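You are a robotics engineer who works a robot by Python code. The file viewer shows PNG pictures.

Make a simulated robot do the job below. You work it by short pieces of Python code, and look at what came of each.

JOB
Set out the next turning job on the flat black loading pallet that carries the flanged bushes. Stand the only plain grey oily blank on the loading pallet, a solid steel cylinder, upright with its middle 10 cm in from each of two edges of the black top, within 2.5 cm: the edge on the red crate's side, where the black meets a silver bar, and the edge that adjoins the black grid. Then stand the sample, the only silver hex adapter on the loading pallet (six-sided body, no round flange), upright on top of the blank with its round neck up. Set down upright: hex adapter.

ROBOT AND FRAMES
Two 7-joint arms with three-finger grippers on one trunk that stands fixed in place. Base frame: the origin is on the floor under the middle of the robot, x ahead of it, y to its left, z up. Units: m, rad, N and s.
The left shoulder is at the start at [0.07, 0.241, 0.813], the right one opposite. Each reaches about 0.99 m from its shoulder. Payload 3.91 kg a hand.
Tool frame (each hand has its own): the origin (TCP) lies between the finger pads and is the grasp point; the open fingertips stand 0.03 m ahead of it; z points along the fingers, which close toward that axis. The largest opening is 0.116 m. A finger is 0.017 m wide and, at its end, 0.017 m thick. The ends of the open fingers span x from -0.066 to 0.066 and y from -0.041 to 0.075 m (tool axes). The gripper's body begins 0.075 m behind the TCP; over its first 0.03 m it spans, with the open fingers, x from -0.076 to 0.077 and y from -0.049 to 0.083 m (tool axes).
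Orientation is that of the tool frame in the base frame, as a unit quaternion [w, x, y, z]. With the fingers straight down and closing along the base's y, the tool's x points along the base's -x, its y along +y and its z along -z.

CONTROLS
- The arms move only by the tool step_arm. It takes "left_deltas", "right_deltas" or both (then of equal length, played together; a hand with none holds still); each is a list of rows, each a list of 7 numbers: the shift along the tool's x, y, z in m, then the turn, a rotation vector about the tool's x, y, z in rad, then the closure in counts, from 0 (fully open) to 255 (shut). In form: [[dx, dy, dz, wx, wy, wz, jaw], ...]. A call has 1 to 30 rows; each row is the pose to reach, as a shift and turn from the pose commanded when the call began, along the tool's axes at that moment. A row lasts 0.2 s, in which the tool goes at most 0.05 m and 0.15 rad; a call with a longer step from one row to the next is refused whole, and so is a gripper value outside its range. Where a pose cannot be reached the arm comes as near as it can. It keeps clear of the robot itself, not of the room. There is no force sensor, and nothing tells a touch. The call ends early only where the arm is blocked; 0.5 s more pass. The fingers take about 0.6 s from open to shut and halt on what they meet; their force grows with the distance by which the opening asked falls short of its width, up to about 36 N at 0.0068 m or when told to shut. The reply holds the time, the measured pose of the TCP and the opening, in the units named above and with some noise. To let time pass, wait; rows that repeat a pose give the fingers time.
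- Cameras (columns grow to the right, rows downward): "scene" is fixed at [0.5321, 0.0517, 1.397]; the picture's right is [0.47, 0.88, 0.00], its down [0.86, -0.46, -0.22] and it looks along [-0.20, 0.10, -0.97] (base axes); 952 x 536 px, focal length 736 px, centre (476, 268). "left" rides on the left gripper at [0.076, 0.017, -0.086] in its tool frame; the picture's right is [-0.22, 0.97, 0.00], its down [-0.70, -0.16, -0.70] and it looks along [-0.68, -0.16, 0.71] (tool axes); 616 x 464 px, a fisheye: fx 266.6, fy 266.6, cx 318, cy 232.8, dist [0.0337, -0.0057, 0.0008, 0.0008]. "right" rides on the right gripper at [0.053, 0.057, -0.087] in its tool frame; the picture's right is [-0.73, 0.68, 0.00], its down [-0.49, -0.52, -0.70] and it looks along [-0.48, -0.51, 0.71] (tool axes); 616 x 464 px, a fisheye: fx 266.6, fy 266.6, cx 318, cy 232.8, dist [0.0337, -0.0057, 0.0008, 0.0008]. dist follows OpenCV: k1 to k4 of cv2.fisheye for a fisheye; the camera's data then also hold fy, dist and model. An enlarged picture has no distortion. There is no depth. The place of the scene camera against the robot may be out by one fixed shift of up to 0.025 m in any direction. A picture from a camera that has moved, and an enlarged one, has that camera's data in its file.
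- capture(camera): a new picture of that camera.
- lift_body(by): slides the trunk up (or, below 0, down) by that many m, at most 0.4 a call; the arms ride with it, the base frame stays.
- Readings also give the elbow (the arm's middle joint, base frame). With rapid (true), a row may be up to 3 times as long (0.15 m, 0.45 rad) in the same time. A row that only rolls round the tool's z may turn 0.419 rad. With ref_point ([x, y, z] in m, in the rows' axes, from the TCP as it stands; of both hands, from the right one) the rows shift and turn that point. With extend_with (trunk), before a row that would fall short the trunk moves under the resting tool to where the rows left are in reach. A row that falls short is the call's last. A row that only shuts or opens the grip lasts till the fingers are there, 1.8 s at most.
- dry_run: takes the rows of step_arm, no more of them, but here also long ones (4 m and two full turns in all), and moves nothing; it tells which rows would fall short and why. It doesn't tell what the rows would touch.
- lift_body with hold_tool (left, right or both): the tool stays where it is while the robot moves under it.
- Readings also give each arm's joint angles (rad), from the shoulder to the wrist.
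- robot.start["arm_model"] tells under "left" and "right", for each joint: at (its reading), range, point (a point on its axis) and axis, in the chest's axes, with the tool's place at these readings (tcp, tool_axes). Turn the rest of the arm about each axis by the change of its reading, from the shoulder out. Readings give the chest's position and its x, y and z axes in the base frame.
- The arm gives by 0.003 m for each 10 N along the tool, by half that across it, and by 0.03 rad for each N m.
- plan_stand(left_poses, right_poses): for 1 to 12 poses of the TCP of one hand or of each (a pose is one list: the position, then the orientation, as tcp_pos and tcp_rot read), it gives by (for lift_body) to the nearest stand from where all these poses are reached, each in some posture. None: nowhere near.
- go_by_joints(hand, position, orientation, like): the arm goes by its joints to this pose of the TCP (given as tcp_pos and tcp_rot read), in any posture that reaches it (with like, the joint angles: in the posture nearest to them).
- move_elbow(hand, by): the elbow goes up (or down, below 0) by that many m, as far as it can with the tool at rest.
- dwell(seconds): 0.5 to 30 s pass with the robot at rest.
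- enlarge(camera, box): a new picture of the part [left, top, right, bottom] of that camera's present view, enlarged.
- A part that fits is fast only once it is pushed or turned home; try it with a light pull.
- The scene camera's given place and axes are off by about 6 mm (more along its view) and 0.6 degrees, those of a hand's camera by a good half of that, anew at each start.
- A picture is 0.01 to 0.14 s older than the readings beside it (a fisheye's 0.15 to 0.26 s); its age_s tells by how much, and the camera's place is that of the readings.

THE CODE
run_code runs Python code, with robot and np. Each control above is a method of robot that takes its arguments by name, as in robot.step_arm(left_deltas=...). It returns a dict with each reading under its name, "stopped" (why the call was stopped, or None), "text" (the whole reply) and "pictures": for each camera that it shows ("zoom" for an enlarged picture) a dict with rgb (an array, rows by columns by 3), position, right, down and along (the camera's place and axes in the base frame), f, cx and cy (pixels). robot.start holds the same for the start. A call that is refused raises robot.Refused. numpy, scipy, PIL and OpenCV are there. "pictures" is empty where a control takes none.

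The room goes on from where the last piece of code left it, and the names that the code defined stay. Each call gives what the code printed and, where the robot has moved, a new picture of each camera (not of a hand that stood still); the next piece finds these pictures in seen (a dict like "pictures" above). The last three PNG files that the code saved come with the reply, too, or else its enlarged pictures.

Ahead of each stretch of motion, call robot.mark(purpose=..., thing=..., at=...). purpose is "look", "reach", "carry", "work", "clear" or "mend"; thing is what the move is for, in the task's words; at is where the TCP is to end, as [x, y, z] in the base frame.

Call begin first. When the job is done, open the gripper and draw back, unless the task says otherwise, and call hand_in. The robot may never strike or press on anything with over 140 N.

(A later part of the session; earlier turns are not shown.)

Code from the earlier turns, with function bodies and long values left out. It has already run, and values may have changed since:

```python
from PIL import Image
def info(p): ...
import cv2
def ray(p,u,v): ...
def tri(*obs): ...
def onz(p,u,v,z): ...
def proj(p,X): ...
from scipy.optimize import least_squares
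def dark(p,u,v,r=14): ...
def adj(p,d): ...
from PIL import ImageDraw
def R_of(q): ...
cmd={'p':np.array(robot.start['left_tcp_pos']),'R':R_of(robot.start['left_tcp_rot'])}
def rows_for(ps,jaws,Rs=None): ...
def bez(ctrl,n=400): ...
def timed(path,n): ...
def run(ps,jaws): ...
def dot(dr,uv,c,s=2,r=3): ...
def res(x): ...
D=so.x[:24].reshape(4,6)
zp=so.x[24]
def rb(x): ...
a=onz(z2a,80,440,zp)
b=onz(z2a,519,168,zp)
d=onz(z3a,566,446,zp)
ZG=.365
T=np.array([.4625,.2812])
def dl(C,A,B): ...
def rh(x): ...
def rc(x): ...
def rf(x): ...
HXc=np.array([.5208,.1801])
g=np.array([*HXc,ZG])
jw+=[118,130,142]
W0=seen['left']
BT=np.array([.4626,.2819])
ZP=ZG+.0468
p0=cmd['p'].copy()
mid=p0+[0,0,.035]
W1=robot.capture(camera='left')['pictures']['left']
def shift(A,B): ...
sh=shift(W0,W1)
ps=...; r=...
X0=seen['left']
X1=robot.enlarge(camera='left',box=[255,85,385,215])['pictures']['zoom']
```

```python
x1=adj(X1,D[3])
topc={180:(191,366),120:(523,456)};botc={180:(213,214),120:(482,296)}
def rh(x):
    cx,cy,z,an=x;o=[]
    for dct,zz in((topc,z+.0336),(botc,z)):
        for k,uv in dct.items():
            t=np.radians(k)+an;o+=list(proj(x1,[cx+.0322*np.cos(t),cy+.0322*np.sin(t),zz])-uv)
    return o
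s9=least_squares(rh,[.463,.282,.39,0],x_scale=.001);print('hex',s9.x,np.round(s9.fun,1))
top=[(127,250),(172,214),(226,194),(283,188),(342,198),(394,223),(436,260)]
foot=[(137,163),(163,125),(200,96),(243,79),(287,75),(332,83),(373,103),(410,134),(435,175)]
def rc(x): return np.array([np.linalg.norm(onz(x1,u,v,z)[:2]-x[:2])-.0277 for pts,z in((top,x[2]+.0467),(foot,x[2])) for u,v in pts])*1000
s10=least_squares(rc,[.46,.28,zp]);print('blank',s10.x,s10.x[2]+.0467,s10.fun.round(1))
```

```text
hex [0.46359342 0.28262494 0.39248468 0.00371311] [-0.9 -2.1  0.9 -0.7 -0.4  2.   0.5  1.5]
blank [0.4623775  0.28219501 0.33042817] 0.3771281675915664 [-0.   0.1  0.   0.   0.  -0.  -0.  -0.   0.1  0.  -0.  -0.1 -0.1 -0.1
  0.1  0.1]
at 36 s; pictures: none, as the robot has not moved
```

```python
g=np.array([BT[0]-.001,BT[1]-.0004,ZP-.0017])
robot.mark(purpose='carry',thing='silver hex adapter',at=[*map(float,g)])
r=run(timed(bez([cmd['p'],g+[0,0,.008],g]),5),[142]*5)
Y0=robot.capture(camera='left')['pictures']['left'];print(shift(W0,Y0))
Y1=robot.enlarge(camera='left',box=[255,85,385,215])['pictures']['zoom']
```

```text
time_s: 37.5
left_tcp_pos: [0.4627, 0.283, 0.4133]
left_tcp_rot: [-0.002, 0.001, 1.0, 0.0]
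left_width: 0.0554
left_joint angles: [2.26, 0.072, -0.07, 2.119, 0.094, -0.157, -0.119]
left_elbow: [0.3746, 0.2712, 1.0232]
right_tcp_pos: [0.6295, -0.006, 0.5933]
right_tcp_rot: [0.0, 0.0, 1.0, -0.001]
right_width: 0.1159
right_joint angles: [1.981, 0.262, 1.035, 1.489, 1.611, 1.44, -2.519]
right_elbow: [0.4103, -0.313, 0.9436]
left joints allow a turn about the tool's z of: [4.363, -4.014]
trunk travel left (down, up): [-0.35, 0.49]
chest position: [0.0055, 0.0003, 0.8123]
chest axes: [[1.0, 0.0, -0.0047], [0.0, 1.0, -0.0006], [0.0047, 0.0006, 1.0]]
(0, 0, 0.9251115322113037)
at 38 s; pictures: scene, left, 052_zoom.png
```

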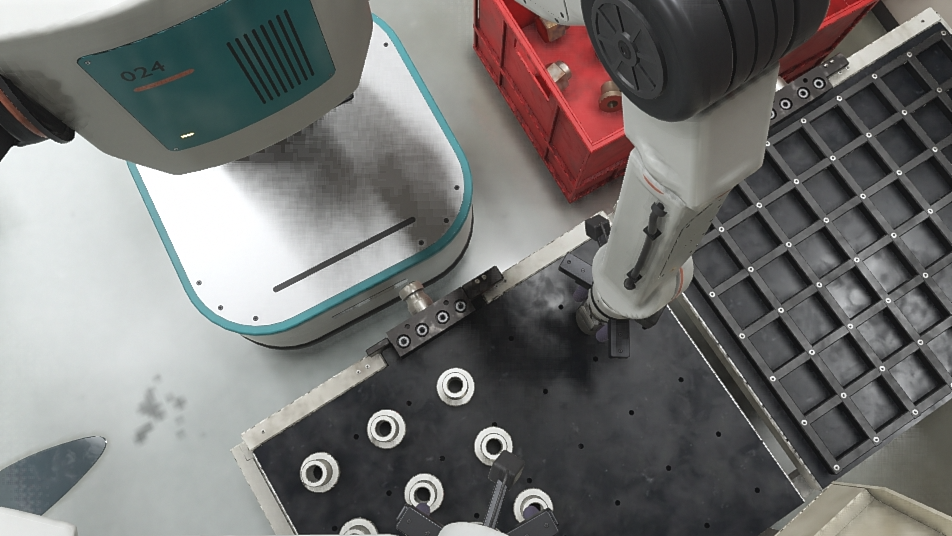

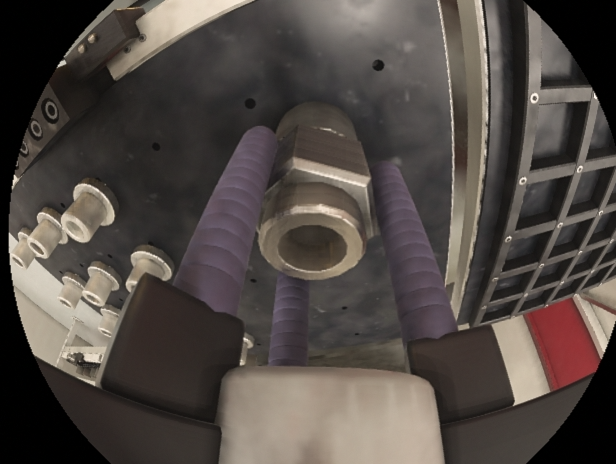

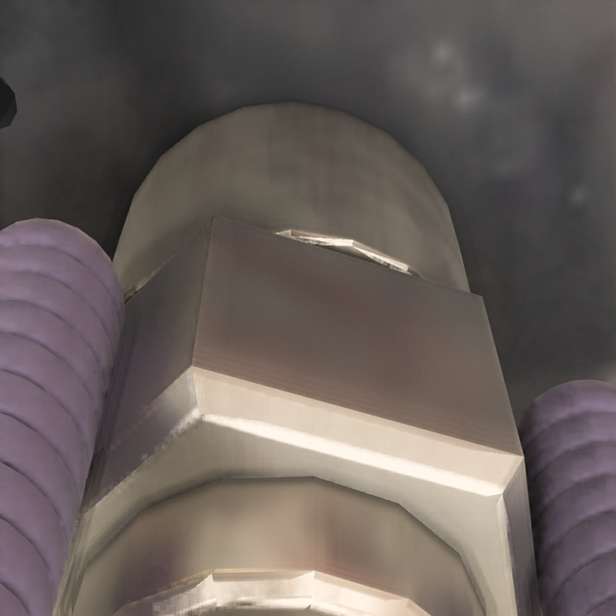

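```python
p0=cmd['p'].copy();end=np.array([.43,.43,.58])
robot.mark(purpose='clear',thing='silver hex adapter',at=[*map(float,end)])
up=p0+[0,0,.07]
path=np.vstack([bez([p0+[0,0,.002],up],80),bez([up,up+[0,0,.07],end],200)])
ps=[p0+[0,0,.001],p0+[0,0,.002],p0+[0,0,.002]]+list(timed(path,12))
jw=[126,100,70]+[50,40,30,20,10]+[0]*7
r=run(ps,jw)
```

```text
time_s: 41.0
left_tcp_pos: [0.4305, 0.4309, 0.5796]
left_tcp_rot: [-0.001, 0.0, 1.0, -0.001]
left_width: 0.1159
left_joint angles: [2.763, 0.244, -0.435, 2.194, 0.056, -0.585, -0.264]
left_elbow: [0.2317, 0.3448, 1.1349]
right_tcp_pos: [0.6295, -0.0058, 0.5932]
right_tcp_rot: [0.0, 0.0, 1.0, -0.001]
right_width: 0.1159
right_joint angles: [1.979, 0.262, 1.035, 1.487, 1.611, 1.442, -2.52]
right_elbow: [0.4091, -0.3102, 0.9404]
left joints allow a turn about the tool's z of: [3.491, -3.84]
trunk travel left (down, up): [-0.35, 0.49]
chest position: [0.0034, -0.0, 0.8128]
chest axes: [[1.0, 0.0, -0.004], [0.0, 1.0, -0.001], [0.004, 0.001, 1.0]]
at 41 s; pictures: scene, left
```

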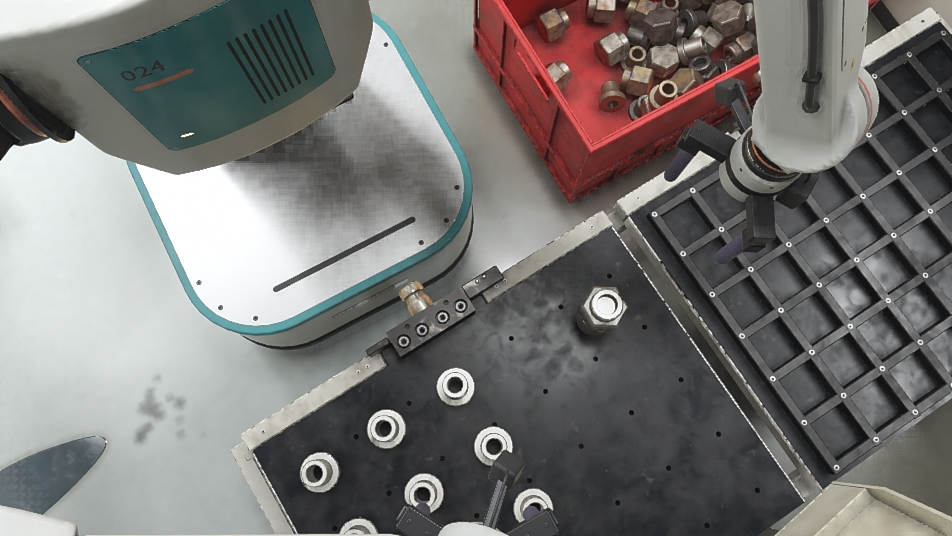

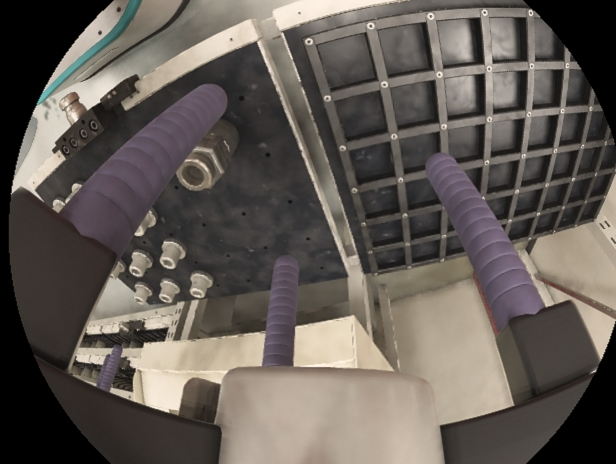

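```python
F1=robot.enlarge(camera='scene',box=[520,210,720,360])['pictures']['zoom']
F2=robot.enlarge(camera='left',box=[160,105,260,205])['pictures']['zoom']
f1=adj(F1,D[0])
im=Image.fromarray(F1['rgb']);dr=ImageDraw.Draw(im)
for t in np.arange(0,6.28,.25): dot(dr,proj(f1,[T[0]+.0277*np.cos(t),T[1]+.0277*np.sin(t),zp]),'lime',1,1)
for k in range(6): dot(dr,proj(f1,[T[0]+.0322*np.cos(k*np.pi/3),T[1]+.0322*np.sin(k*np.pi/3),zp+.0472+.034]),'red',1,2)
im.save('f1.png');Image.fromarray(F2['rgb']).save('f2.png')
print('target from bar, grid edge',dl(T,a,b),dl(T,b,d))
s_now=robot.capture(camera='scene')['pictures']['scene']['rgb'].astype(float)
print('change at the stack',np.abs(s_now-seen['scene']['rgb'])[280:340,572:632].mean())
```

```text
target from bar, grid edge 0.10041675922210475 0.10006303509490014
change at the stack 0.794537037037037
at 41 s; pictures: f1.png, f2.png
```

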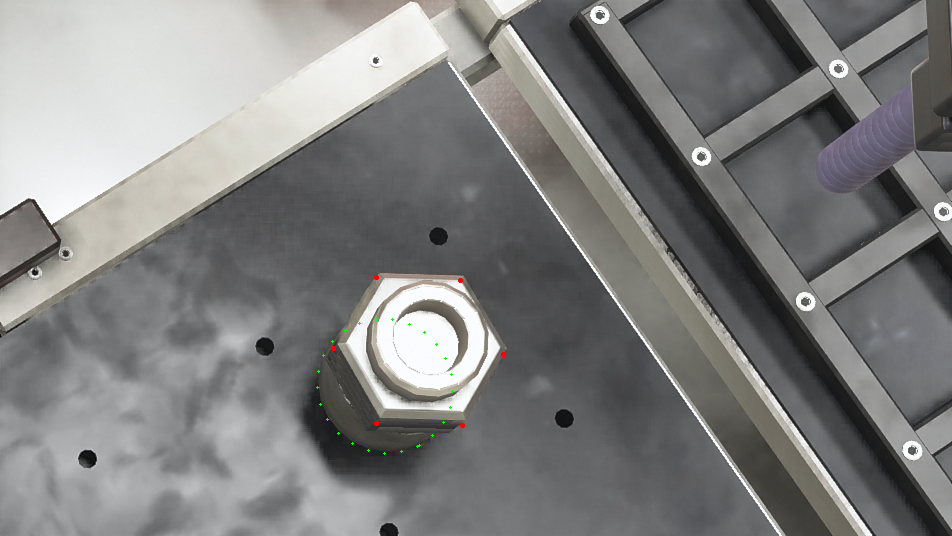

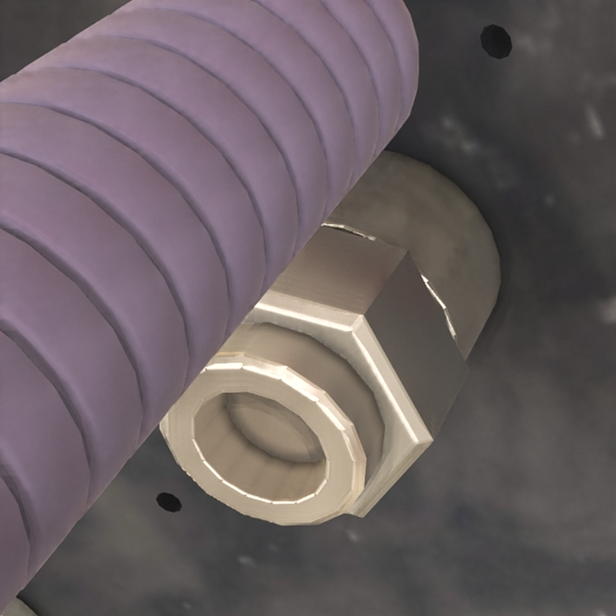

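Request:
hand_in()

```text
Handed in.
```

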